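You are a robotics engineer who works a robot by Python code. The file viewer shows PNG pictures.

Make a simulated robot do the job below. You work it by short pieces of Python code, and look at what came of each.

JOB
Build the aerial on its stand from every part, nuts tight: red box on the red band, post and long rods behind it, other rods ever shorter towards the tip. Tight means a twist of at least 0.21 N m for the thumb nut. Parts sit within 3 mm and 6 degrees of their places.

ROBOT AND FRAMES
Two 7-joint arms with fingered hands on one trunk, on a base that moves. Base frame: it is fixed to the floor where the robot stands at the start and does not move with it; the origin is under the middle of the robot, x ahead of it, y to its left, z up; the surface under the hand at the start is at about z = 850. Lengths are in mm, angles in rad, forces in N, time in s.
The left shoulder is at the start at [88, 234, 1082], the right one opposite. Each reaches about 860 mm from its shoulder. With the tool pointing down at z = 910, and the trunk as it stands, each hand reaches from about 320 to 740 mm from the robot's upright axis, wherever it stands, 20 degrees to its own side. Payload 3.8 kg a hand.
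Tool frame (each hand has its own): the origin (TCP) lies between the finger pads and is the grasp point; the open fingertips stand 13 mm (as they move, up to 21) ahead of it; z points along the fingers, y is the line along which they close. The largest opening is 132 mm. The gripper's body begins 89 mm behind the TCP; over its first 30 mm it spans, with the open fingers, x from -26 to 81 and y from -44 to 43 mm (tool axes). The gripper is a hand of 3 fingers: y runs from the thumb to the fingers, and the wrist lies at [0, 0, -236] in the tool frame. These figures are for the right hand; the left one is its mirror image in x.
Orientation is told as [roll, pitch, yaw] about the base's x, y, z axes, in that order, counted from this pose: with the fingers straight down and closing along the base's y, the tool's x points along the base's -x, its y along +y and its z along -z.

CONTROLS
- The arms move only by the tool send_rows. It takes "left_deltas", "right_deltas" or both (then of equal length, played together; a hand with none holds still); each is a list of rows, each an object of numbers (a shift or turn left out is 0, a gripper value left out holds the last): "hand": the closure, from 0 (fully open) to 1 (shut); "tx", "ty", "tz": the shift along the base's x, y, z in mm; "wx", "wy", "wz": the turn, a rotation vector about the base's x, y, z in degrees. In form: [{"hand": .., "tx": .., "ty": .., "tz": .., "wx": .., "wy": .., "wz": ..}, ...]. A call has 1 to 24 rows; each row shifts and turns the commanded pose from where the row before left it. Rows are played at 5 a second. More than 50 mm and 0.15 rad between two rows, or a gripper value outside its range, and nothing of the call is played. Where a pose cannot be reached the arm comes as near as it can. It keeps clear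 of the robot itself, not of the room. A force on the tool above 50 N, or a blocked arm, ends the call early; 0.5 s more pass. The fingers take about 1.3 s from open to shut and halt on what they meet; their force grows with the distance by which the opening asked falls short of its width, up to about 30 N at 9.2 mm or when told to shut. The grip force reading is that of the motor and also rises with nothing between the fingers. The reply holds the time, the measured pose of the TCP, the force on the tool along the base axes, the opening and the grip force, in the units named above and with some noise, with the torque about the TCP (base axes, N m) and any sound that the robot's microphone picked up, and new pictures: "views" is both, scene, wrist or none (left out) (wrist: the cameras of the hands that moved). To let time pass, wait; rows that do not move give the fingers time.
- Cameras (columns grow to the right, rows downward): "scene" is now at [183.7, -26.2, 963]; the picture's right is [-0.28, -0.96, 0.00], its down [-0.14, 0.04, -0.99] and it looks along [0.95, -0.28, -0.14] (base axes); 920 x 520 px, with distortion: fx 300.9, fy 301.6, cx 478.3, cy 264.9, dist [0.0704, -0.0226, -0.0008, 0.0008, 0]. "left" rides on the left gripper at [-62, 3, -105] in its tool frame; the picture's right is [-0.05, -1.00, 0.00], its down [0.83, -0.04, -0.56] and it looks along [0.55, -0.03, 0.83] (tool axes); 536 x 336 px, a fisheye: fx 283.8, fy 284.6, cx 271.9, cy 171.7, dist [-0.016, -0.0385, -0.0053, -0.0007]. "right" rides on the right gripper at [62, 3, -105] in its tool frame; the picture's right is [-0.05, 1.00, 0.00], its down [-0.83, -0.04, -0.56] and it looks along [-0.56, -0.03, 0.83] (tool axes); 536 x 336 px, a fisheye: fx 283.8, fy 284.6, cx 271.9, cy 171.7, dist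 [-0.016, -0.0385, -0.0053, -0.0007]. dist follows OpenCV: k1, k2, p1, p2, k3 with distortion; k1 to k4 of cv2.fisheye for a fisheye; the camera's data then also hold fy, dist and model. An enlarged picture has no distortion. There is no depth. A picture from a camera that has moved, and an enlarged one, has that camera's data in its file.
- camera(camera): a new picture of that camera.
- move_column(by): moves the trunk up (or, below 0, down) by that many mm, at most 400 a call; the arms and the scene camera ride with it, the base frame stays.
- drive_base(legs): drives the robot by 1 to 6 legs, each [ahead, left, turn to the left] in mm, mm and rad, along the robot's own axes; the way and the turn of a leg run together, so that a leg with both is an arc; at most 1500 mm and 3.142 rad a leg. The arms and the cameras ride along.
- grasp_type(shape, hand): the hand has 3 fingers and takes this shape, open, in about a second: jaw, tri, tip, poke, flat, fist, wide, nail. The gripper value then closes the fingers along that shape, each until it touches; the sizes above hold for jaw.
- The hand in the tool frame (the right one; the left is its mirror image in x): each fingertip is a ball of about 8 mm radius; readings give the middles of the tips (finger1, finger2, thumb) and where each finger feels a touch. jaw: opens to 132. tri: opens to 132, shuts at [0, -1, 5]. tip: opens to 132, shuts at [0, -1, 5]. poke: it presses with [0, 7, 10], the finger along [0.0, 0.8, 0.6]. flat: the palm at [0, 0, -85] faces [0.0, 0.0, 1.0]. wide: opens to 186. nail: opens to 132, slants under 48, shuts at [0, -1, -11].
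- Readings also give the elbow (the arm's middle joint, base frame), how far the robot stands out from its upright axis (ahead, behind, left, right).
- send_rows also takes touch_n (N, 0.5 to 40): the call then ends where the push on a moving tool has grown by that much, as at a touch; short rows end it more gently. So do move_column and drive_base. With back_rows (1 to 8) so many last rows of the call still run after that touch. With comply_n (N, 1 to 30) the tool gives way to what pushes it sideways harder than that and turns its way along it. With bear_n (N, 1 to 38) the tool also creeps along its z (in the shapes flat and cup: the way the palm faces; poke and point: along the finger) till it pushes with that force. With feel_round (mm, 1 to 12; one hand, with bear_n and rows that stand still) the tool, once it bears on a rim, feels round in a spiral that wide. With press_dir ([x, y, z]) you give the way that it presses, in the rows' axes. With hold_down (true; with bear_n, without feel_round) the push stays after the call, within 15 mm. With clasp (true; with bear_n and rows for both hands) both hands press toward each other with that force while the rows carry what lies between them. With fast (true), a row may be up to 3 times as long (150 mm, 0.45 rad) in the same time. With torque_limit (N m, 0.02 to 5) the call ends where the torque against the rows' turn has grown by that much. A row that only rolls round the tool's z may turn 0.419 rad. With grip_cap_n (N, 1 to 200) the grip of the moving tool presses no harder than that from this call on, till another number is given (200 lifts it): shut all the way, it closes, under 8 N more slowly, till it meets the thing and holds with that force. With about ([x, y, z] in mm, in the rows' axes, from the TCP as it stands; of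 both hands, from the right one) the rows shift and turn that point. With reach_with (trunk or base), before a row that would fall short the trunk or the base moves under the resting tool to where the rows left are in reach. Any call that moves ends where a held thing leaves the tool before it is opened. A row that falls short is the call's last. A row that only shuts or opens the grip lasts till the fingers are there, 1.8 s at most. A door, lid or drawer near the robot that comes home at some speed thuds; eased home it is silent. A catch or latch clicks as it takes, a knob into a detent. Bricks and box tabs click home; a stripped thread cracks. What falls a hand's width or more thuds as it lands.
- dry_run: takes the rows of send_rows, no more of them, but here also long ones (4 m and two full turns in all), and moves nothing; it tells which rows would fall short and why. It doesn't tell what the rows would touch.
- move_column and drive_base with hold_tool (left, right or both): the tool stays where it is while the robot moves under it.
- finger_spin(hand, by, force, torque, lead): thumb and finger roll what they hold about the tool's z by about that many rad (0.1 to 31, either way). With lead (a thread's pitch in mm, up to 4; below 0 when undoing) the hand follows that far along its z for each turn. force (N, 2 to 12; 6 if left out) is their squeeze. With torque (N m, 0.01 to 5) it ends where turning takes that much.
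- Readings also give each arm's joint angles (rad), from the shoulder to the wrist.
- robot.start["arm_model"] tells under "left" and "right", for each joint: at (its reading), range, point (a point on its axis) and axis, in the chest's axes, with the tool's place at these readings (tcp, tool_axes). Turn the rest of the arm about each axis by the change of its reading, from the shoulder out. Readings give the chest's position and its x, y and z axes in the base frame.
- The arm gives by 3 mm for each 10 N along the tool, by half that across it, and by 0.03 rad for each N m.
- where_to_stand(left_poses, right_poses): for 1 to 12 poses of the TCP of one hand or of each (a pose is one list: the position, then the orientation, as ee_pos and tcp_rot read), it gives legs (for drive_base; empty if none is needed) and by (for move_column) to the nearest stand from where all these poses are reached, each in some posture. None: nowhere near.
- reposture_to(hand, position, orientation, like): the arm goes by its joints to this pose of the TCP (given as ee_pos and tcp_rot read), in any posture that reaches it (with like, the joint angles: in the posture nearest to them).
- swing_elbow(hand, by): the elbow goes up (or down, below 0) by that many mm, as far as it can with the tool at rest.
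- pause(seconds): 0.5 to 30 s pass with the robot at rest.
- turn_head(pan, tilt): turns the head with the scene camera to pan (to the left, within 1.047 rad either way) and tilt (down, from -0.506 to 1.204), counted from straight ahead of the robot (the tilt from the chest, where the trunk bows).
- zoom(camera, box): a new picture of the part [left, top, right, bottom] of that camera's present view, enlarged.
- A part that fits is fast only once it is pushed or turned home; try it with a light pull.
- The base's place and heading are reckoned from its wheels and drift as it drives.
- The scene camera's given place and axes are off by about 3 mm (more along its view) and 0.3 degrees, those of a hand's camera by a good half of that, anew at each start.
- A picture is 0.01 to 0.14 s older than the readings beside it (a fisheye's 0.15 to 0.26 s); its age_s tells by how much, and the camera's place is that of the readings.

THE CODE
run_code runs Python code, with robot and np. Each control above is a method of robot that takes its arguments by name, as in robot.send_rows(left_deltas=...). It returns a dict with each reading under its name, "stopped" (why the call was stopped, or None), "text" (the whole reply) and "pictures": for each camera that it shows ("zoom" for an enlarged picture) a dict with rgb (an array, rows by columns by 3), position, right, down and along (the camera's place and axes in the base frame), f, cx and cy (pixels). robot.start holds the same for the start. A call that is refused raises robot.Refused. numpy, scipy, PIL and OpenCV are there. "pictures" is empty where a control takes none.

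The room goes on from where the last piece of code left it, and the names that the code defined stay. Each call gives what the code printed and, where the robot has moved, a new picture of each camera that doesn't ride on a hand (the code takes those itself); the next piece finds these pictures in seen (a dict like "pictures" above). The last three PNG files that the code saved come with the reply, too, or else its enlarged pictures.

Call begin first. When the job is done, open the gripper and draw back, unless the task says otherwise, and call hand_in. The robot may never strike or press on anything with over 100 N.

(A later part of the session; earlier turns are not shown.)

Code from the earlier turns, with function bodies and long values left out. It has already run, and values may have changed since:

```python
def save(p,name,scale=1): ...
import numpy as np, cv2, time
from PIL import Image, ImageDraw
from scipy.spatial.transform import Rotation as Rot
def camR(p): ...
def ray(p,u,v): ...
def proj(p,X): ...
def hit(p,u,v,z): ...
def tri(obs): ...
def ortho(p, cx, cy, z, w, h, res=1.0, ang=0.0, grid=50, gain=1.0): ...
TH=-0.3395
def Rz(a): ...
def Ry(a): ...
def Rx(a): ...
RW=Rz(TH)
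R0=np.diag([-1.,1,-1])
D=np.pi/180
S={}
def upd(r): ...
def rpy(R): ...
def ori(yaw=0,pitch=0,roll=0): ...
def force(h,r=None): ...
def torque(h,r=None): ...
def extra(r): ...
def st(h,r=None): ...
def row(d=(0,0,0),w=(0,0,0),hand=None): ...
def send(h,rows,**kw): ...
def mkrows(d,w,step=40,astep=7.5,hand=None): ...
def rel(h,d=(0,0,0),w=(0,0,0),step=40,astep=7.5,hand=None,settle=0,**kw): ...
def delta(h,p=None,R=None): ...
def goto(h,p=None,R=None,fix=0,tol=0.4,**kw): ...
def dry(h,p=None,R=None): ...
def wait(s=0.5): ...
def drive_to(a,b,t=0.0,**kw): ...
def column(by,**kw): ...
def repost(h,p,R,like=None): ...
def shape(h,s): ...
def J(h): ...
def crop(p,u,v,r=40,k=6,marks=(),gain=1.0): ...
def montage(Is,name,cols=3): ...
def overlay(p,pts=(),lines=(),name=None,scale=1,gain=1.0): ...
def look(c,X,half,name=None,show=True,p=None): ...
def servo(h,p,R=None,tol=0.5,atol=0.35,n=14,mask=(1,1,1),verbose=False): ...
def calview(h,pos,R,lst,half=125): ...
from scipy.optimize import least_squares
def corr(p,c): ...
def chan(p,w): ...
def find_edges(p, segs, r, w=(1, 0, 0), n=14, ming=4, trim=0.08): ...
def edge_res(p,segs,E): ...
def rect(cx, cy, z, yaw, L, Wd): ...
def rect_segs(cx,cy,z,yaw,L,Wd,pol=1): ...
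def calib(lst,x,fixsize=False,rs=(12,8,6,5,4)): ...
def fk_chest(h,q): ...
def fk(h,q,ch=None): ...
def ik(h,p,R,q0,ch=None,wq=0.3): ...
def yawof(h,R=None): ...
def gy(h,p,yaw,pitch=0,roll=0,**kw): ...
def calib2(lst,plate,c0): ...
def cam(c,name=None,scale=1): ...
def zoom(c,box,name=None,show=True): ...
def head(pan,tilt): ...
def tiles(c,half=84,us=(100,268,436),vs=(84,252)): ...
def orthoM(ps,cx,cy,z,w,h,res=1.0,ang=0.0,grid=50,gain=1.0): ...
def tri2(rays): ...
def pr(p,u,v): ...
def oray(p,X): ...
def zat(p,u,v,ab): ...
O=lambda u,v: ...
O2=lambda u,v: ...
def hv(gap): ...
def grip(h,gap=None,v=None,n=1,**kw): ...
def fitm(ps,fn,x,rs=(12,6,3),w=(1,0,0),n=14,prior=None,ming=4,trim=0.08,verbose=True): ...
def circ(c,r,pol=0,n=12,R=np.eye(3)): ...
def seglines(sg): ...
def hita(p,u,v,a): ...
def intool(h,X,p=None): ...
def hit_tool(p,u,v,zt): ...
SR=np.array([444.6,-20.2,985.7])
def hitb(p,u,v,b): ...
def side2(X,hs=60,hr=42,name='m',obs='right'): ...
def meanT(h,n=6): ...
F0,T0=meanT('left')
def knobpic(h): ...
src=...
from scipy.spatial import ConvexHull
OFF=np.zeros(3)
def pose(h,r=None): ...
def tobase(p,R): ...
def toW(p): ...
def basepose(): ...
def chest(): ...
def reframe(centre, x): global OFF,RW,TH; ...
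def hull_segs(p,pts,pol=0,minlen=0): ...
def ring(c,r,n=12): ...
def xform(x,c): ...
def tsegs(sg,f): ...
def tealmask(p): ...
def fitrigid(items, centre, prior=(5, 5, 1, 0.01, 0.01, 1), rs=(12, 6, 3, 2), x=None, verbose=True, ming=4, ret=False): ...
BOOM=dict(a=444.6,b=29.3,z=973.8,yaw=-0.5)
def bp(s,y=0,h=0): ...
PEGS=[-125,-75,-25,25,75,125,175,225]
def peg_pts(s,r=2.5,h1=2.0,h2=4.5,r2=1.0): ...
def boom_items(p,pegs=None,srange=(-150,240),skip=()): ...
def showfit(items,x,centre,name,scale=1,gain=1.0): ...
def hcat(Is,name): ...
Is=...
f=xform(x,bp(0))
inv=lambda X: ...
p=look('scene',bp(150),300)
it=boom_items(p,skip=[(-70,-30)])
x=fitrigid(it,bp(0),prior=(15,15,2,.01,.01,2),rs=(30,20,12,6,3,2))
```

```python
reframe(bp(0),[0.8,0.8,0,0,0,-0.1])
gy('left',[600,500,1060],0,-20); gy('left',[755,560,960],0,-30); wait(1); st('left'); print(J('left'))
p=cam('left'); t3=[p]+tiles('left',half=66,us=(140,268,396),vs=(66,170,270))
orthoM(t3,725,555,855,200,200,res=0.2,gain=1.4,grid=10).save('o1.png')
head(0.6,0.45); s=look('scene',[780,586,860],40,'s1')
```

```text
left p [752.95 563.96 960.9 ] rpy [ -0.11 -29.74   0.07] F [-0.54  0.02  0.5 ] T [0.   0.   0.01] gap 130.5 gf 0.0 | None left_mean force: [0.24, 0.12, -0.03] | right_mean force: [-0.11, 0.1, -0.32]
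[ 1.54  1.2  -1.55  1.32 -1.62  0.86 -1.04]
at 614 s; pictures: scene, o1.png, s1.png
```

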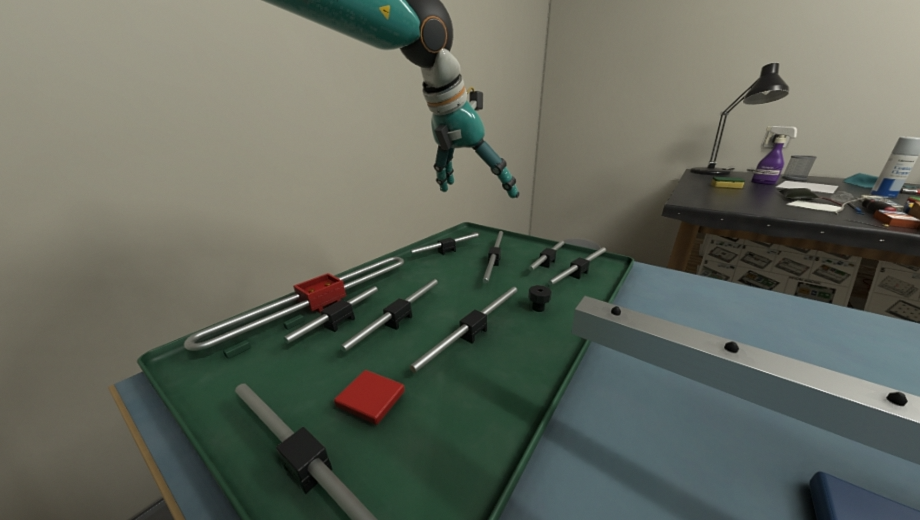

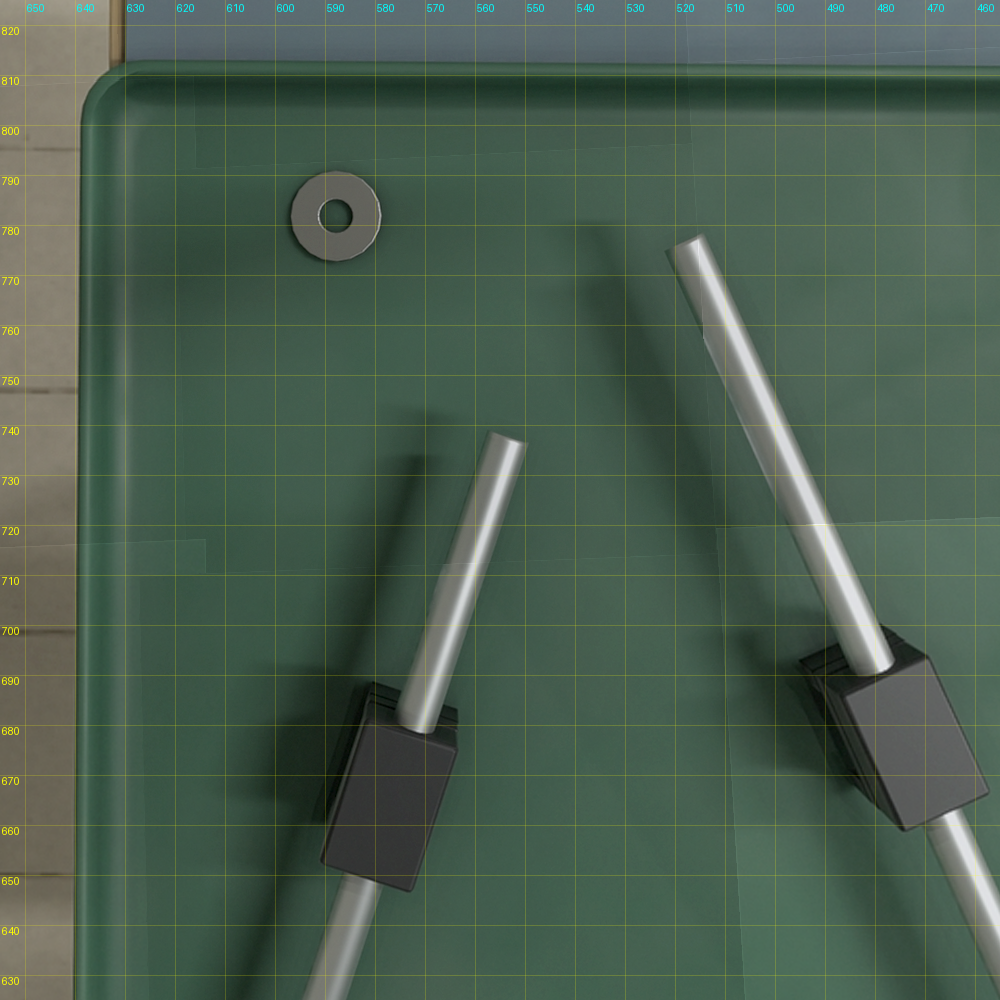

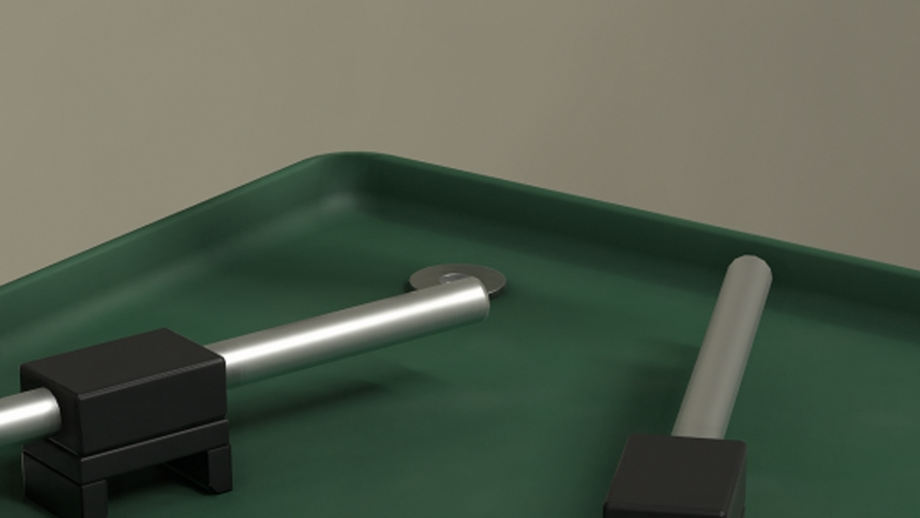

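```python
src=r'''
def box_segs(p,c,R,lo,hi,pol=0,faces=None):
    # visible edges of a box given in the frame (c,R)
    o=R.T@(p['position']-c); lo=np.array(lo,float); hi=np.array(hi,float); out=[]; cen=c+R@((lo+hi)/2)
    vis=lambda ax,sd:(o[ax]>hi[ax]) if sd else (o[ax]<lo[ax])
    for ax in range(3):
        i,j=[k for k in range(3) if k!=ax]
        for si in(0,1):
            for sj in(0,1):
                if not(vis(i,si) or vis(j,sj)): continue
                A=lo.copy(); A[i]=(lo,hi)[si][i]; A[j]=(lo,hi)[sj][j]; B=A.copy(); B[ax]=hi[ax]
                if faces=='nobottom' and A[2]==lo[2] and B[2]==lo[2]: continue
                sil=not(vis(i,si) and vis(j,sj))
                out.append((c+R@A,c+R@B,cen,pol if sil else 0))
    return out
def rod_segs(p,A,B,r,n=4):
    A=np.array(A,float);B=np.array(B,float); e=(B-A)/np.linalg.norm(B-A); v=p['position']-A; v=v-e*(v@e); d=np.linalg.norm(v); v/=d; w=np.cross(e,v)
    k=min(r/d,0.99); out=[]
    for s in(1,-1):
        off=r*(k*v+s*np.sqrt(1-k*k)*w)
        for i in range(n): out.append((A+(B-A)*i/n+off,A+(B-A)*(i+1)/n+off,A+(B-A)*(i+.5)/n,0))
    return out
CL=dict(hx=13.9,hy=8.9,top=14.3,bot=-8,rz=9.6,rr=3.5)
def clip_items(p,c,R,L):
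    c=np.array(c,float); sg=box_segs(p,c,R,(-CL['hx'],-CL['hy'],CL['bot']),(CL['hx'],CL['hy'],CL['top']),pol=0,faces='nobottom')
    o=R.T@(p['position']-c); rs=[]
    for s in(1,-1):
        x0=16 if s*o[0]>-14 else 16+(abs(o[0])-14)*5.5/max(o[2]-14,10)+2
        if x0<L/2-6: rs+=rod_segs(p,c+R@[s*x0,0,CL['rz']],c+R@[s*(L/2-2),0,CL['rz']],CL['rr'])
    return [(p,sg,8,(.3,.5,.2)),(p,rs,3,(1,0,0))]
def app(x,c,R): return np.array(c,float)+x[:3],Rot.from_rotvec(np.array(x[3:6])*D).as_matrix()@R
def fitpart(ps,fn,c,R,prior=(5,5,.3,.01,.01,5),rs=(20,12,6),name=None,gain=1.3):
    c=np.array(c,float)
    it=[i for p in ps for i in fn(p,c,R)]; x=fitrigid(it,c,prior=prior,rs=rs,verbose=False); c,R=app(x,c,R)
    it=[i for p in ps for i in fn(p,c,R)]; x,sd,ni,n=fitrigid(it,c,prior=prior,rs=(4,2.5),verbose=False,ret=True)
    if name: showfit(it,x,c,name,gain=gain)
    c,R=app(x,c,R); print('part',c,Rot.from_matrix(R).as_euler('xyz',degrees=True),'sd',sd,'%d/%d'%(ni,n)); return c,R
DIRS={'e':dict(L=200,s=-125,c=(681.5,480.5),yaw=23.7),'d':dict(L=188,s=-75,c=(324,410),yaw=90),'c':dict(L=176,s=-25,c=(506.8,398),yaw=-2.7),'g':dict(L=164,s=25,c=(718,346),yaw=-9.9),
'b':dict(L=152,s=75,c=(475.5,486.5),yaw=6),'h':dict(L=140,s=125,c=(673,577),yaw=-18.5),'f':dict(L=128,s=175,c=(727,402),yaw=-0.5),'a':dict(L=116,s=225,c=(434.5,541),yaw=4.5)}
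ZSEAT=861.4
'''
open('/workdir/lib15.py','w').write(src); exec(src)
shape('left','jaw'); grip('left',36)
d=DIRS['h']; c=np.array([*d['c'],ZSEAT]); R=Rz(d['yaw']*D)
gy('left',c+[0,0,90],d['yaw']); gy('left',c+[0,0,42],d['yaw'],step=20); wait(0.7); st('left'); print(J('left'))
z=look('left',c+[12,0,10],130)
c,R=fitpart([z],lambda p,c,R:clip_items(p,c,R,d['L']),c,R,name='m')
```

```text
left p [673.15 578.6  904.4 ] rpy [ -0.11   0.17 -18.44] F [-0.32  0.31 -0.2 ] T [-0.01  0.01  0.  ] gap 37.0 gf 0.1 | None left_mean force: [0.07, 0.07, 0.08] | right_mean force: [-0.31, 0.08, 0.15]
[ 1.52  1.07 -1.58  1.04 -1.32  1.31 -1.65]
part [672.41 573.9  861.34] [ -0.     0.   -18.64] sd [0.16 0.06 0.27 0.01 0.01 0.07] 60/76
at 621 s; pictures: scene, m.png
```

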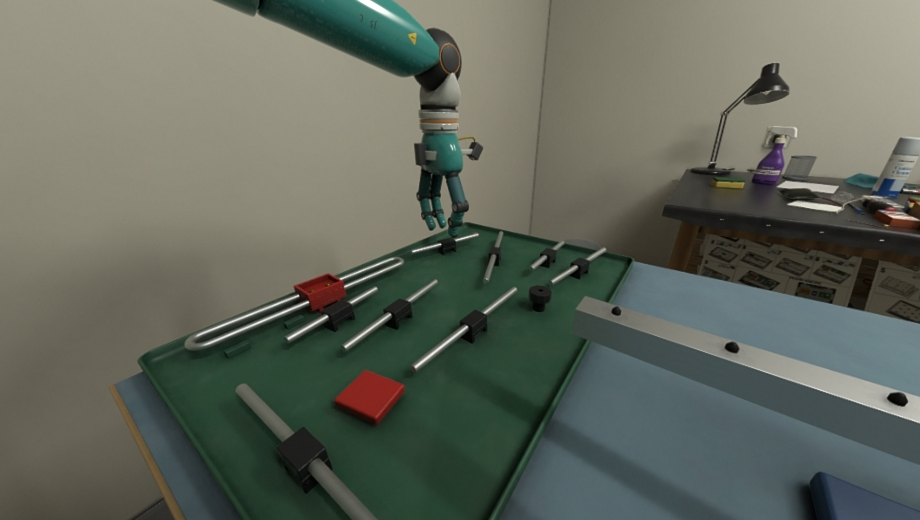

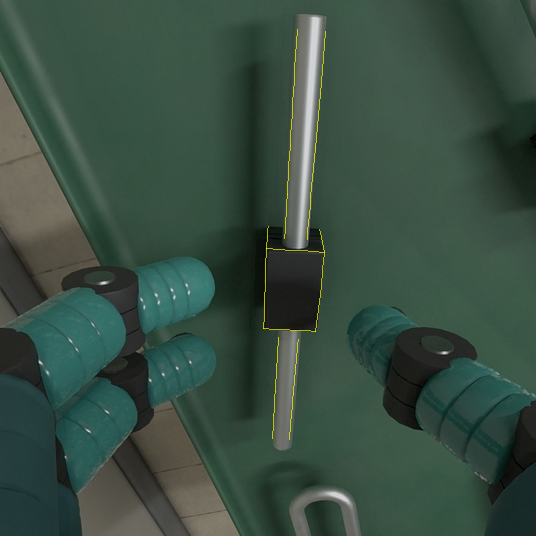

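```python
CL.update(rr=3.9,rz=9.8)
src=r'''
def yawR(R): return np.degrees(np.arctan2(R[1,0],R[0,0]))
def approach(h,fn,c,R,grasp,yawoff=0,half=130,lookoff=(12,0,10),tolx=1.2,toly=1.5,name='m',pitch=0):
    # grasp: TCP in the part's frame
    yaw=yawR(R)+yawoff; Rt=ori(yaw,pitch); T=c+R@np.array(grasp,float)
    goto(h,T+[0,0,14],Rt,step=10); servo(h,T+[0,0,14],Rt,tol=1.0,n=4)
    r=goto(h,T,Rt,step=4,touch_n=4)
    if r.get('stopped'): st(h); return None
    for i in range(5):
        wait(0.5); z=look(h,c+Rz(yaw*D)@np.array(lookoff),half)
        c,R=fitpart([z],fn,c,R,rs=(12,6),name=name)
        T=c+R@np.array(grasp,float); e=Rz(-yaw*D)@(T-pose(h)[0]); ey=(yawR(R)+yawoff-yawof(h)+180)%360-180; print(' err',e,round(ey,2))
        if abs(e[0])<tolx and abs(e[1])<toly and abs(e[2])<0.8 and abs(ey)<1.0: break
        rel(h,0.8*(T-pose(h)[0]),(0,0,0.8*ey),settle=1)
    return c,R
def inhand(h,c,R): P,Rt=pose(h); return Rt.T@(c-P),Rt.T@R
def fromhand(h,ct,Rt_): P,Rt=pose(h); return P+Rt@ct,Rt@Rt_
'''
open('/workdir/lib16.py','w').write(src); exec(src)
fn=lambda p,c,R:clip_items(p,c,R,d['L'])
c,R=approach('left',fn,c,R,(0,0,15.6))
ct,Rt_=inhand('left',c,R)
grip('left',v=1,n=3,grip_cap_n=200); st('left')
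rel('left',(0,0,30),step=6); wait(0.5); st('left')
c,R=fromhand('left',ct,Rt_)
z=look('left',c+[12,0,10],130)
c,R=fitpart([z],fn,c,R,prior=(5,5,2,3,3,5),name='m2'); ct,Rt_=inhand('left',c,R); print(ct)
s=look('scene',c,45,'s1')
```

```text
part [672.54 575.11 861.57] [ -0.     0.   -18.17] sd [0.19 0.06 0.27 0.01 0.01 0.06] 63/71
 err [-0.05  1.62 -0.03] 0.55
part [670.57 574.04 861.92] [ -0.     0.   -18.21] sd [0.18 0.06 0.26 0.01 0.01 0.06] 65/77
 err [-2.67 -0.75  0.52] -0.0
part [671.78 573.59 862.09] [ -0.    0.  -18.2] sd [0.17 0.06 0.26 0.01 0.01 0.06] 63/71
 err [ 0.15 -1.11 -0.91] -0.11
part [672.22 575.05 862.24] [ -0.     0.   -18.23] sd [0.17 0.06 0.26 0.01 0.01 0.05] 63/73
 err [-0.18  2.22 -0.16] -0.14
part [672.68 575.41 862.34] [ -0.     0.   -18.15] sd [0.18 0.06 0.26 0.01 0.01 0.05] 62/70
 err [ 0.49 -0.96 -0.06] -0.06
left p [672.53 576.47 878.  ] rpy [  0.17  -0.06 -18.09] F [0.09 0.03 0.2 ] T [-0.03 -0.01 -0.03] gap 14.9 gf 29.9 | None left_mean force: [0.02, 0.05, -0.03] | left_touch: [[-11.3, 8.7, 5.1], [12.0, 9.6, 3.5], [-0.3, -8.9, 2.8]] | right_mean force: [0.06, -0.13, -0.05] | left joints allow a turn about the tool's z of: [1.396, -4.712]
left p [672.48 573.91 906.2 ] rpy [  0.17  -0.06 -18.09] F [-0.92  0.2   0.2 ] T [-0.02 -0.01  0.01] gap 14.9 gf 30.4 | None left_mean force: [0.45, -0.16, -0.25] | left_touch: [[-11.3, 9.1, 4.9], [11.3, 10.2, 4.2], [0.0, -8.9, 2.9]] | right_mean force: [-0.08, -0.31, -0.04]
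part [673.87 572.76 893.85] [ -2.58   1.83 -19.59] sd [0.37 0.12 0.51 0.48 0.69 0.07] 61/64
[-1.67 -0.7  12.35]
at 633 s; pictures: scene, m.png, m2.png, s1.png
```

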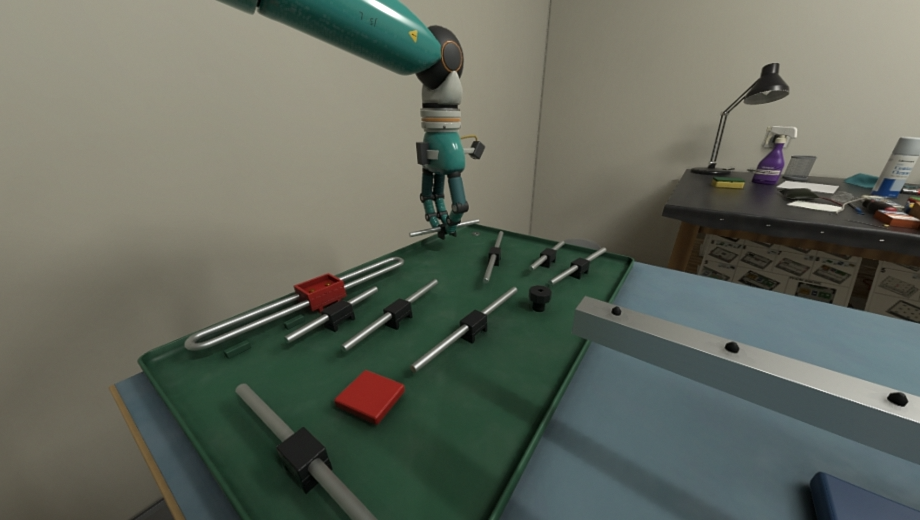

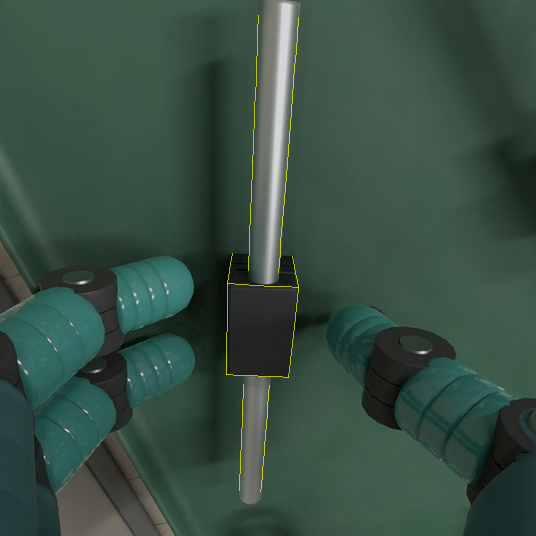

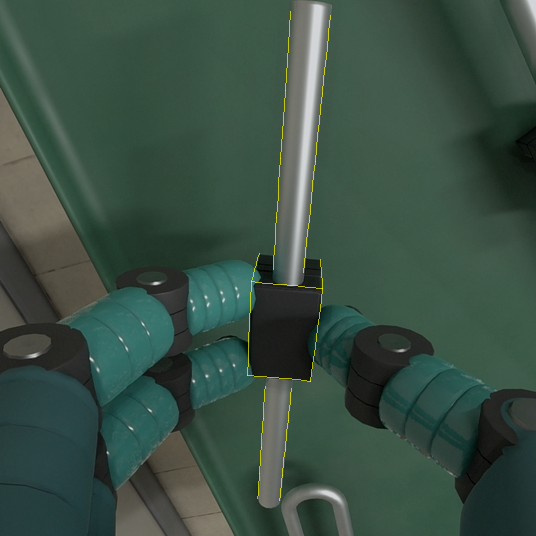

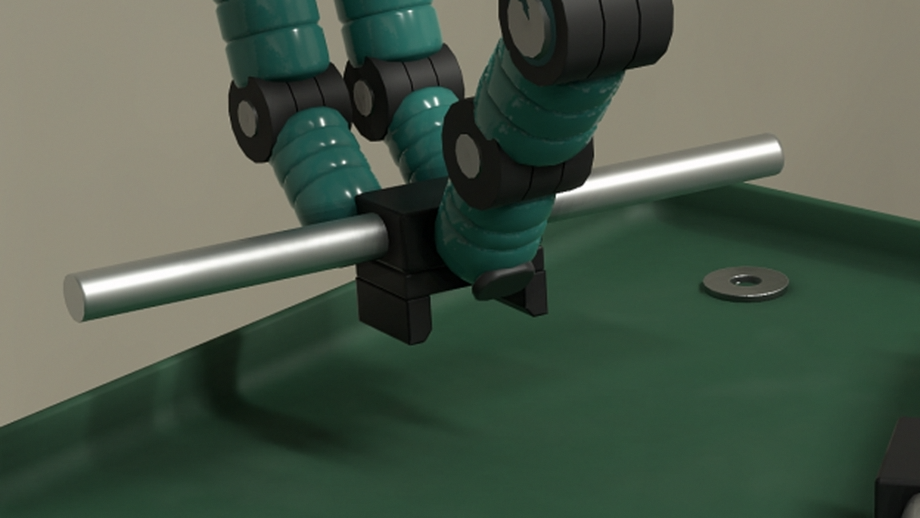

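```python
src=r'''
CL.update(hx=14.0,hy=9.0,rr=4.0)
DONE={}   # s -> True where a clip sits
NUTS=[-50]
def skips(extra_=()):
    return [(s-12,s+12) for s in DONE]+[(s-17,s+17) for s in NUTS]+list(extra_)
def uncorr(p,x,c):
    # camera moved so that the boom seen at xform(x) lies at its nominal place
    R=Rot.from_rotvec(np.array(x[3:6])*D).as_matrix(); q={k:v for k,v in p.items()}
    q['position']=R.T@(p['position']-c-x[:3])+c
    for k in('right','down','along'): q[k]=R.T@p[k]
    return q
def boomcorr(p,s,skip=(),prior=(2,2,0.7,.01,.01,0.3),show=None):
    it=boom_items(p,pegs=[q for q in PEGS if q not in DONE and not any(a<q<b for a,b in skip)],skip=skips(skip))
    if 'EXTRA_ITEMS' in globals(): it+=EXTRA_ITEMS(p)
    c=bp(s); x,sd,ni,n=fitrigid(it,c,prior=prior,rs=(10,6,3,2),verbose=False,ret=True)
    if show is not None: show.append((it,x,c))
    return uncorr(p,x,c),x,sd,ni,n
def meas(h,fn,ct,Rt_,s,hs=150,hh=150,name='m',prior=(3,3,2,3,3,3),verbose=True,skip=14,others=()):
    c,R=fromhand(h,ct,Rt_)
    ps=[look(h,c+[0,0,5],hh),look('scene',c+[0,0,0],hs)]+[look(o,c,hw) for o,hw in others]; qs=[]; xs=[]; its=[]
    for p in ps:
        sh=[]; q,x,sd,ni,n=boomcorr(p,s,[(s-skip,s+skip)],show=sh); qs.append(q); xs.append(x); its.append(sh[0][0])
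        if verbose: print('  boom',x[[0,1,2,5]],sd[[0,1,2,5]],'%d/%d'%(ni,n))
    c,R=fitpart(qs,fn,c-xs[0][:3],R,prior=prior,rs=(14,8,5))
    if name:
        hcat([overlay(q,lines=[l for it in fn(q,c,R)+i for l in seglines(it[1])],gain=1.3) for q,i in zip(qs,its)],name)
    P,Rt=pose(h); P=P-xs[0][:3]
    return c,R,Rt.T@(c-P),Rt.T@R
def perr(c,R,ct,Rg):
    return np.array(ct)-c,Rot.from_matrix(Rg@R.T).as_rotvec()/D
'''
open('/workdir/lib17.py','w').write(src); exec(src)
Rg=Rz(BOOM['yaw']*D); s=d['s']
gy('left',[660,570,1040],yawof('left'),step=25)
Rt=Rg@Rt_.T; T=bp(s,0,14)-Rt@ct
goto('left',T+[0,0,35],Rt,step=30); head(-0.1,0.45); goto('left',T,Rt,step=8); wait(0.7); st('left'); print(J('left'))
c,R,ct,Rt_=meas('left',fn,ct,Rt_,s,hs=190); print(perr(c,R,bp(s),Rg),ct)
```

```text
left p [ 442.53  157.33 1000.5 ] rpy [ 2.52 -1.89  1.27] F [ 0.17 -0.79 -1.2 ] T [-0.03  0.01  0.01] gap 15.0 gf 30.4 | None left_mean force: [-0.11, -0.17, -0.45] | left_touch: [[-11.1, 8.0, 3.6], [11.6, 9.9, 4.5], [-0.2, -9.5, 4.0]] | right_mean force: [0.15, -0.19, 0.23]
[ 2.01  0.56 -1.55  1.88 -1.3   1.33  0.12]
  boom [1.47 1.2  0.04 0.  ] [0.09 0.11 0.21 0.04] 79/79
  boom [-0.42  0.04 -0.66  0.15] [0.1  0.06 0.07 0.04] 113/122
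part [445.16 155.01 986.85] [ 2.99 -0.55 -0.02] sd [0.1  0.06 0.07 0.39 0.19 0.06] 107/115
(array([  0.66,  -0.21, -12.65]), array([-2.98,  0.57, -0.64])) [-3.62 -1.82 13.67]
at 642 s; pictures: scene, m.png
```

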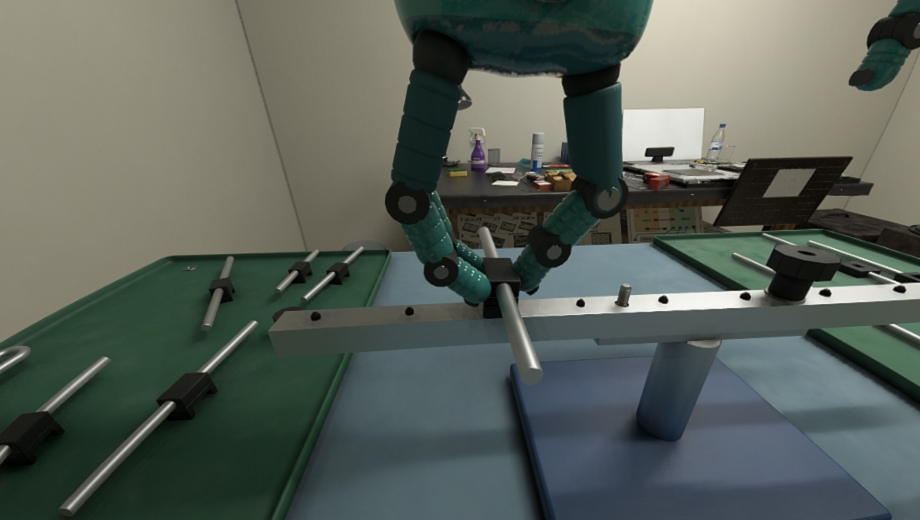

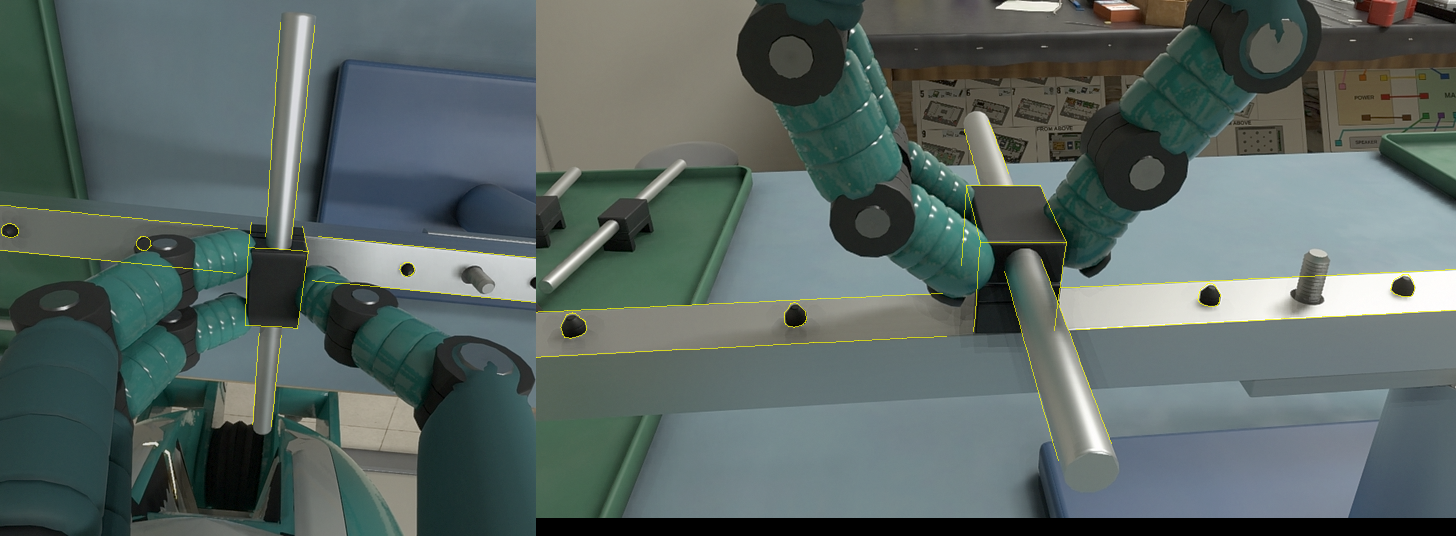

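```python
src=r'''
def vservo(h,fn,ct,Rt_,s,cg,Rg,tol=(0.6,0.5,1.0),atol=1.0,n=7,gain=0.8,touch=None,**kw):
    for i in range(n):
        c,R,ct,Rt_=meas(h,fn,ct,Rt_,s,verbose=False,**kw)
        e,w=perr(c,R,cg,Rg); F=force(h); print('   e',e,'w',w,'F',F)
        if np.all(abs(e)<np.array(tol)) and np.linalg.norm(w)<atol: break
        if i==n-1: break
        if np.linalg.norm(e)>12 or np.linalg.norm(w)>12: print('too far'); break
        P,Rt=pose(h); g=gain if i<3 else 0.6
        w=w*g if np.linalg.norm(w)>0.5 else w*0
        Rw=Rot.from_rotvec(w*D).as_matrix(); dP=e*g+(Rt@ct-Rw@Rt@ct)
        k={} if touch is None else dict(touch_n=touch)
        r=rel(h,dP,w,step=2,astep=2,settle=2,**k)
        if r.get('stopped'): print('   stop',r['stopped'][:80])
        wait(0.5)
    return c,R,ct,Rt_
'''
open('/workdir/lib18.py','w').write(src); exec(src)
c,R,ct,Rt_=vservo('left',fn,ct,Rt_,s,bp(s,0,11),Rg,hs=190,name=None)
r=rel('left',(0,0,-5),step=1,settle=2,touch_n=3); st('left')
c,R,ct,Rt_=vservo('left',fn,ct,Rt_,s,bp(s,0,6),Rg,hs=190,touch=3,tol=(0.8,0.5,1.0))
```

```text
part [445.06 154.97 986.71] [ 3.05 -0.87  0.08] sd [0.11 0.06 0.07 0.35 0.18 0.06] 115/123
   e [ 0.76 -0.18 -1.51] w [-3.05  0.88 -0.75] F [ 0.17 -0.79 -1.2 ]
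part [446.37 154.81 984.8 ] [ 0.99 -0.28 -0.47] sd [0.11 0.06 0.07 0.36 0.19 0.06] 113/127
   e [-0.55 -0.02  0.4 ] w [-0.99  0.29 -0.18] F [-0.51  0.24 -1.3 ]
part [446.36 154.44 985.67] [-0.02 -0.02 -0.54] sd [0.11 0.06 0.07 0.34 0.2  0.06] 113/121
   e [-0.54  0.35 -0.47] w [ 0.02  0.02 -0.11] F [ 0.34  0.23 -0.4 ]
left p [444.8  157.82 994.7 ] rpy [-0.69 -1.15  0.59] F [-0.43 -0.58 -0.4 ] T [-0.04 -0.01 -0.02] gap 14.9 gf 29.6 | None left_mean force: [-0.06, -0.37, -0.02] | left_touch: [[-11.2, 8.0, 4.4], [11.8, 9.3, 4.0], [0.6, -10.0, 4.0]] | right_mean force: [-0.34, 0.31, 0.4] | left joints allow a turn about the tool's z of: [3.142, -4.189]
part [446.31 155.48 981.01] [ 0.05 -0.69 -0.16] sd [0.12 0.08 0.08 0.44 0.26 0.07] 93/113
   e [-0.49 -0.69 -0.81] w [-0.04  0.69 -0.49] F [-0.43 -0.58 -0.4 ]
part [445.76 154.57 979.98] [ 0.35 -0.05 -0.71] sd [0.13 0.08 0.08 0.47 0.24 0.07] 96/121
   e [0.05 0.23 0.22] w [-0.35  0.05  0.06] F [-0.58 -1.06  0.1 ]
at 647 s; pictures: scene, m.png
```

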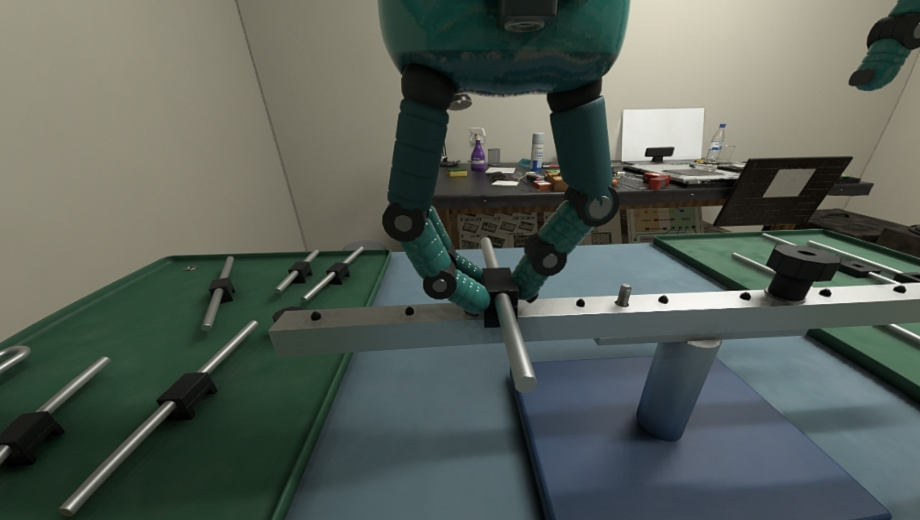

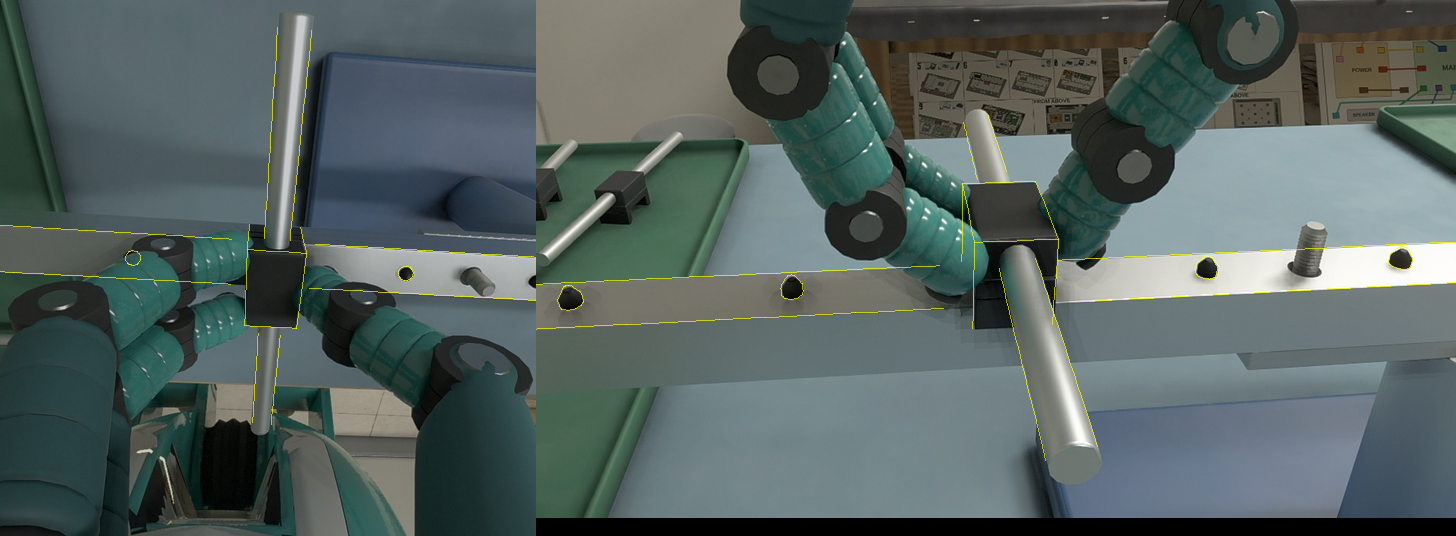

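```python
src=r'''
def sounds(r): return [l for l in r['text'].split('\n') if any(k in l.lower() for k in('sound','click','heard','thud','crack','microph'))]
def mF(h,r=None): return RW.T@np.array((r or S)[h+'_mean force'])
'''
open('/workdir/lib19.py','w').write(src); exec(src)
for i in range(14):
    r=send('left',[row((0,0,-1)),row(),row(),row()])
    c,R,ct,Rt_=meas('left',fn,ct,Rt_,s,hs=190,verbose=False,name=None)
    print(i,'dz %.2f'%(c[2]-BOOM['z']),'e',(c-bp(s))[:2],'F',mF('left'),'ct',ct,sounds(r),S.get('left_touch'))
    if mF('left')[2]>12 or sounds(r): break
c,R,ct,Rt_=meas('left',fn,ct,Rt_,s,hs=190,verbose=True); print(r['text'])
```

```text
part [446.06 154.45 978.68] [-0.23  0.14 -1.09] sd [0.11 0.06 0.07 0.36 0.21 0.06] 111/121
0 dz 4.48 e [ 0.24 -0.34] F [ 0.08 -0.01  0.4 ] ct [-0.83 -1.32 13.8 ] [] [[-11.8, 8.4, 3.7], [11.9, 8.9, 3.4], [-0.3, -9.6, 4.4]]
part [445.85 154.52 977.78] [-0.31 -0.57 -0.78] sd [0.12 0.07 0.08 0.4  0.27 0.06] 91/116
1 dz 3.58 e [ 0.03 -0.27] F [-0.23  0.05 -0.28] ct [-0.05 -1.88 13.79] [] [[-10.8, 7.9, 4.1], [12.2, 9.0, 4.6], [0.0, -10.2, 4.2]]
part [445.91 154.45 976.52] [-0.33 -0.02 -1.04] sd [0.11 0.06 0.07 0.32 0.21 0.06] 109/131
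2 dz 2.32 e [ 0.09 -0.35] F [ 0.26 -0.17 -0.28] ct [-2.04 -0.89 14.27] [] [[-11.3, 8.9, 4.3], [12.1, 9.0, 3.6], [0.0, -10.6, 4.3]]
part [445.9  154.44 975.39] [-0.35  0.22 -1.21] sd [0.11 0.05 0.07 0.31 0.23 0.06] 119/126
3 dz 1.19 e [ 0.08 -0.35] F [-0.29  0.   -0.55] ct [-0.01 -2.32 14.94] [] [[-10.9, 8.1, 5.2], [11.2, 9.4, 4.0], [-0.2, -8.6, 3.1]]
part [445.98 154.45 975.57] [-0.85  1.   -1.36] sd [0.1  0.06 0.07 0.36 0.23 0.06] 109/121
4 dz 1.37 e [ 0.16 -0.34] F [ 0.09 -0.31 -0.35] ct [-0.1  -2.32 14.77] [] [[-10.3, 8.4, 3.2], [11.6, 8.8, 4.2], [0.5, -9.6, 3.7]]
part [445.97 154.57 974.53] [-0.1  -0.08 -1.08] sd [0.11 0.06 0.07 0.34 0.21 0.06] 111/124
5 dz 0.33 e [ 0.15 -0.22] F [ 0.31 -0.03  2.59] ct [-0.25 -0.6  14.59] [] [[-11.1, 7.6, 4.9], [12.5, 9.1, 4.1], [-0.1, -9.1, 3.6]]
part [445.83 154.84 974.75] [-0.11 -0.14 -1.08] sd [0.1  0.06 0.07 0.34 0.22 0.06] 109/126
6 dz 0.55 e [0.01 0.04] F [1.29 0.43 3.58] ct [-0.53 -0.56 14.54] ['heard: snap'] [[-10.7, 8.5, 3.4], [12.0, 9.5, 4.7], [0.6, -8.8, 4.5]]
  boom [-0.7   1.17 -0.6  -0.12] [0.24 0.27 0.51 0.05] 55/56
  boom [-0.46  0.06 -0.62  0.14] [0.1  0.06 0.07 0.04] 110/114
part [445.83 154.85 974.73] [ 0.   -0.14 -1.07] sd [0.1  0.06 0.07 0.34 0.21 0.06] 106/126
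time_s: 653.6
left_ee_pos: [472.5, 0.2, 988.7]
left_tcp_rot: [-0.011, -0.011, -0.337]
left_contact_force: [0.7, -0.4, 3.2]
left_mean force: [1.36, -0.03, 3.58]
left_ft_torque: [0.03, -0.04, 0.0]
left_finger_gap: 15.0
left_finger_force: 30.1
left_shape: jaw
left_fingertips: [[-12.4, 13.4, 3.6], [11.8, 14.6, 3.7], [-0.2, -15.0, 3.3]]
left_touch: [[-10.7, 8.5, 3.4], [12.0, 9.5, 4.7], [0.6, -8.8, 4.5]]
left_joint angles: [1.965, 0.592, -1.545, 1.902, -1.33, 1.278, 0.091]
left_elbow: [561.7, 278.1, 1302.1]
right_ee_pos: [415.0, -295.0, 1099.2]
right_tcp_rot: [-0.002, 0.003, 2.805]
right_contact_force: [0.5, 0.0, 0.1]
right_mean force: [0.0, 0.07, -0.13]
right_ft_torque: [-0.02, 0.03, 0.01]
right_finger_gap: 131.7
right_finger_force: 0.1
right_shape: jaw
right_fingertips: [[11.7, 74.4, 5.7], [-11.6, 73.9, 5.0], [0.4, -75.0, 4.1]]
right_joint angles: [1.955, 1.609, -1.56, 1.976, -1.183, 1.58, -0.822]
right_elbow: [131.8, -388.7, 1318.2]
left joints allow a turn about the tool's z of: [3.142, -4.189]
trunk travel left (down, up): [-480.0, 2.0]
robot x, y, heading: [163.5, 142.6, -0.336]
stands out: [470.0, 280.0, 324.0, 589.0]
chest position: [147.2, 148.2, 1181.6]
chest axes: [[0.9358, -0.3278, -0.1299], [0.3306, 0.9438, -0.0001], [0.1226, -0.0429, 0.9915]]
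head pan, tilt: [-0.099, 0.449]
heard: snap
at 654 s; pictures: scene, m.png
```

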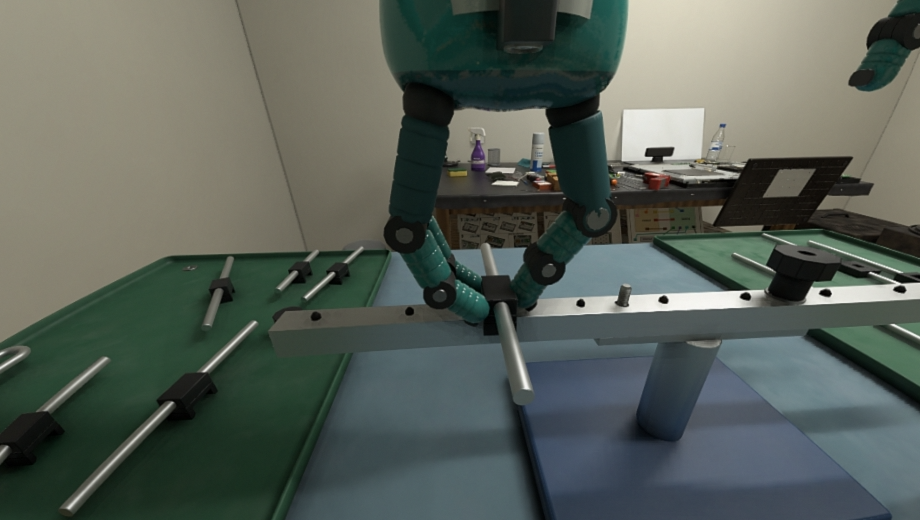

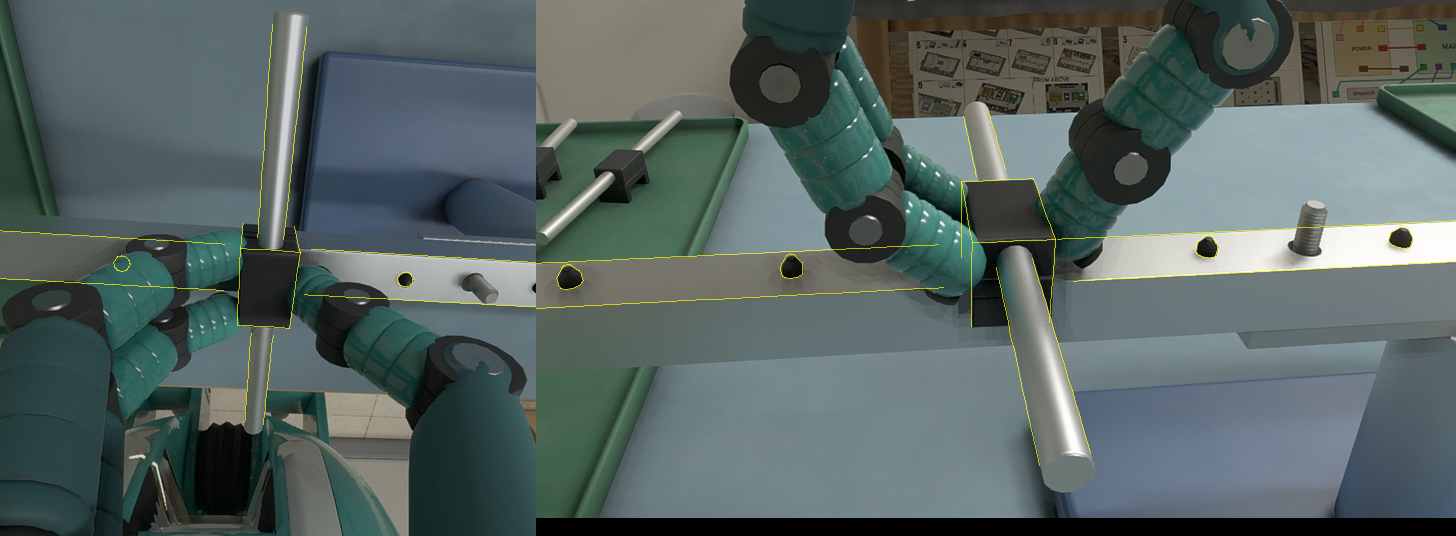

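```python
src=r'''
def pulltest(h,lim=2.5,n=8,dirn=(0,0,1)):
    dirn=np.array(dirn,float); k=0; ok=False
    for i in range(n):
        r=send(h,[row(dirn*0.7),row(),row(),row()]); k+=1; F=mF(h); print('  pull',F,sounds(r))
        if -F@dirn>lim: ok=True; break
    if ok: send(h,[row(-dirn*0.7),row()])
    return ok
'''
open('/workdir/lib20.py','w').write(src); exec(src)
ok=pulltest('left'); print(ok)
if ok:
    grip('left',32,n=2); rel('left',(0,0,50),step=10); DONE[s]=True; wait(0.5)
    look('scene',bp(s,0,5),120,'s1')
```

```text
pull [1.85 1.8  3.18] []
  pull [2.24 1.36 1.09] []
  pull [ 2.97  1.27 -0.76] []
  pull [ 2.07  0.17 -2.16] []
  pull [ 0.69 -0.35 -5.43] []
True
at 662 s; pictures: scene, s1.png
```

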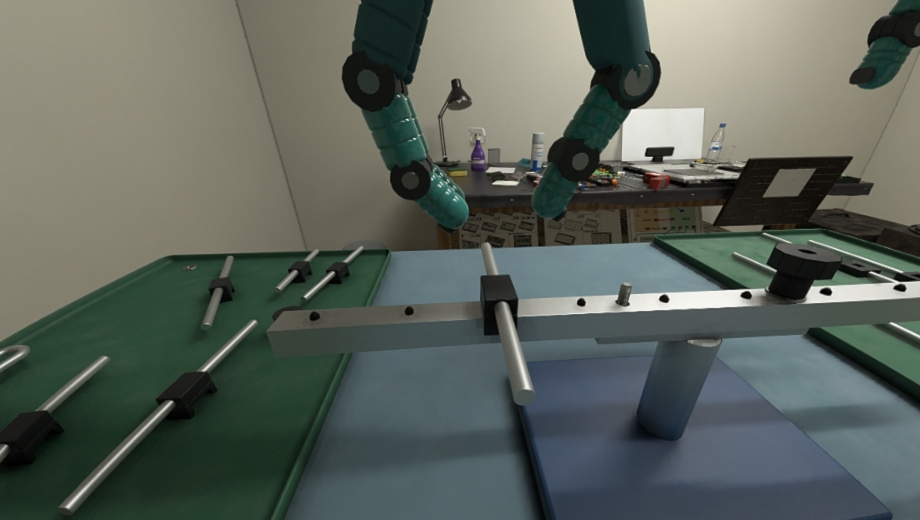

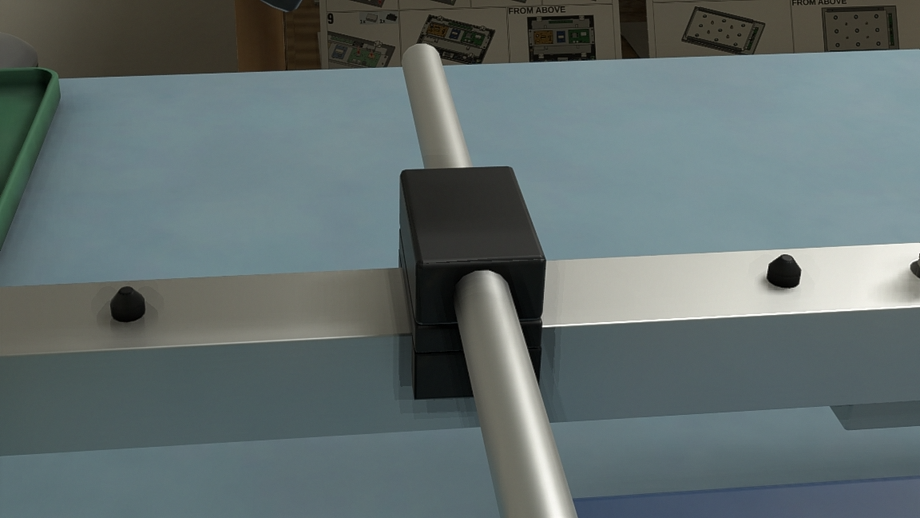

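```python
gy('left',[560,400,1050],0,0); grip('left',4,grip_cap_n=200); print(S['left_fingertips'])
tipW=lambda i:pose('left')[0]+pose('left')[1]@np.array(S['left_fingertips'][i])
Rd=ori(0,-30); off=Rd@np.array(S['left_fingertips'][1]); print(off)
W2=np.array([782,588,855.])
T=W2+[0,0,8.5]-off
goto('left',T+[0,0,90],Rd); goto('left',T+[0,0,22],Rd,step=15); servo('left',T+[0,0,22],Rd,tol=1,n=5); wait(0.5); st('left'); print(tipW(1),J('left'))
z=look('left',W2,80,'l1')
head(0.6,0.45); look('scene',W2+[0,0,15],45,'s1')
```

```text
[[-12.1, 8.8, 5.3], [12.0, 9.7, 4.5], [0.5, -9.0, 2.6]]
[-8.14  9.7  -9.9 ]
left p [789.75 577.78 895.1 ] rpy [  0.06 -29.97   0.01] F [ 0.42 -0.28  0.4 ] T [-0.02  0.02  0.02] gap 5.1 gf 0.0 | None left_mean force: [-0.25, -0.17, -0.18] | right_mean force: [-0.09, 0.02, 0.15]
[782.16 587.88 885.43] [ 1.44  1.04 -1.53  1.02 -1.55  0.76 -1.22]
at 672 s; pictures: scene, l1.png, s1.png
```

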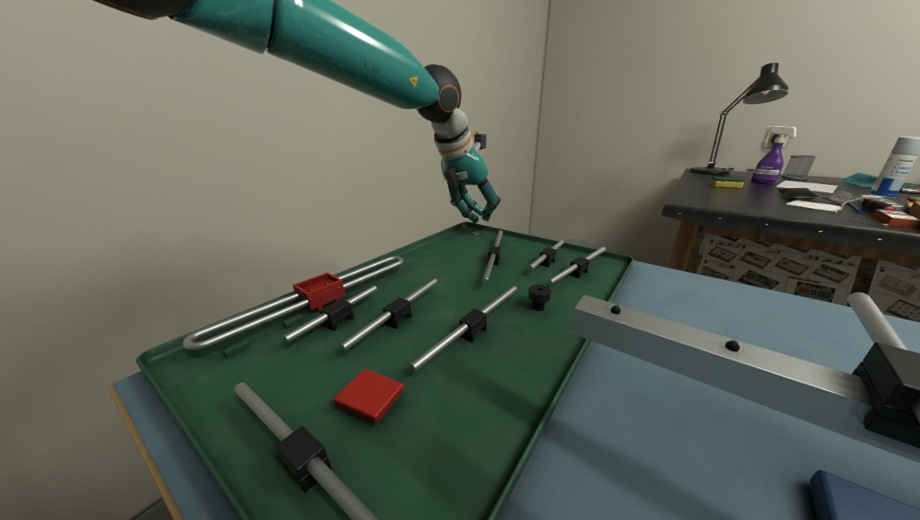

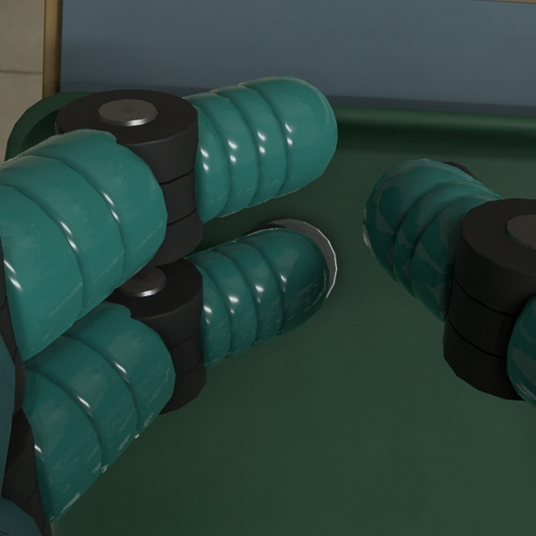

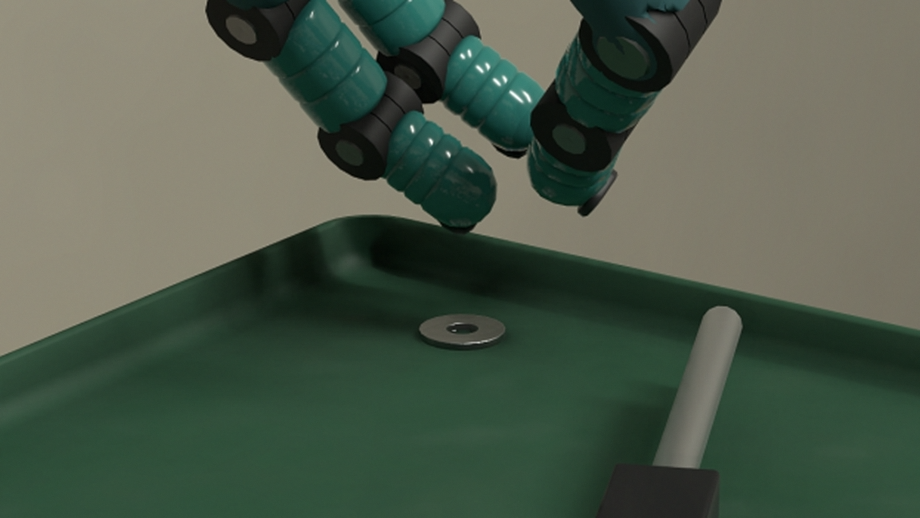

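```python
r=rel('left',(0,0,-26),step=2,touch_n=2); st('left'); print(tipW(1))
r=send('left',[row() for i in range(4)]+[row((-3,-0.3,0)) for i in range(10)],bear_n=3,press_dir=(0,0,-1)); st('left'); print(tipW(1))
z=look('left',tipW(1)-[0,0,8],80,'l1')
look('scene',W2+[-15,0,15],45,'s1')
```

```text
left p [789.18 576.09 874.8 ] rpy [ -0.11 -29.85   0.13] F [-0.16  0.16  1.6 ] T [-0.    0.01 -0.02] gap 4.7 gf 0.1 | stopped in row 13 (left hand): the force on the tool changed by as much as was asked; the commanded pose now lies on the row's line, as far along as the tool got left_touch: [-, [14.7, 7.5, 13.8], -] | left joints allow a turn about the tool's z of: [1.745, -4.189] | stopped in row 13 (left hand): the force on the tool changed by as much as was asked; the commanded pose now lies on the row's line, as far along as the tool got
[781.57 586.16 865.12]
left p [760.42 573.41 873.7 ] rpy [  0.   -30.14   0.01] F [ 2.56 -0.04  2.7 ] T [ 0.03 -0.01 -0.04] gap 5.2 gf 0.1 | None left_touch: [-, [16.1, 7.7, 13.8], -] | left joints allow a turn about the tool's z of: [1.92, -4.014]
[752.87 583.51 864.  ]
at 678 s; pictures: scene, l1.png, s1.png
```

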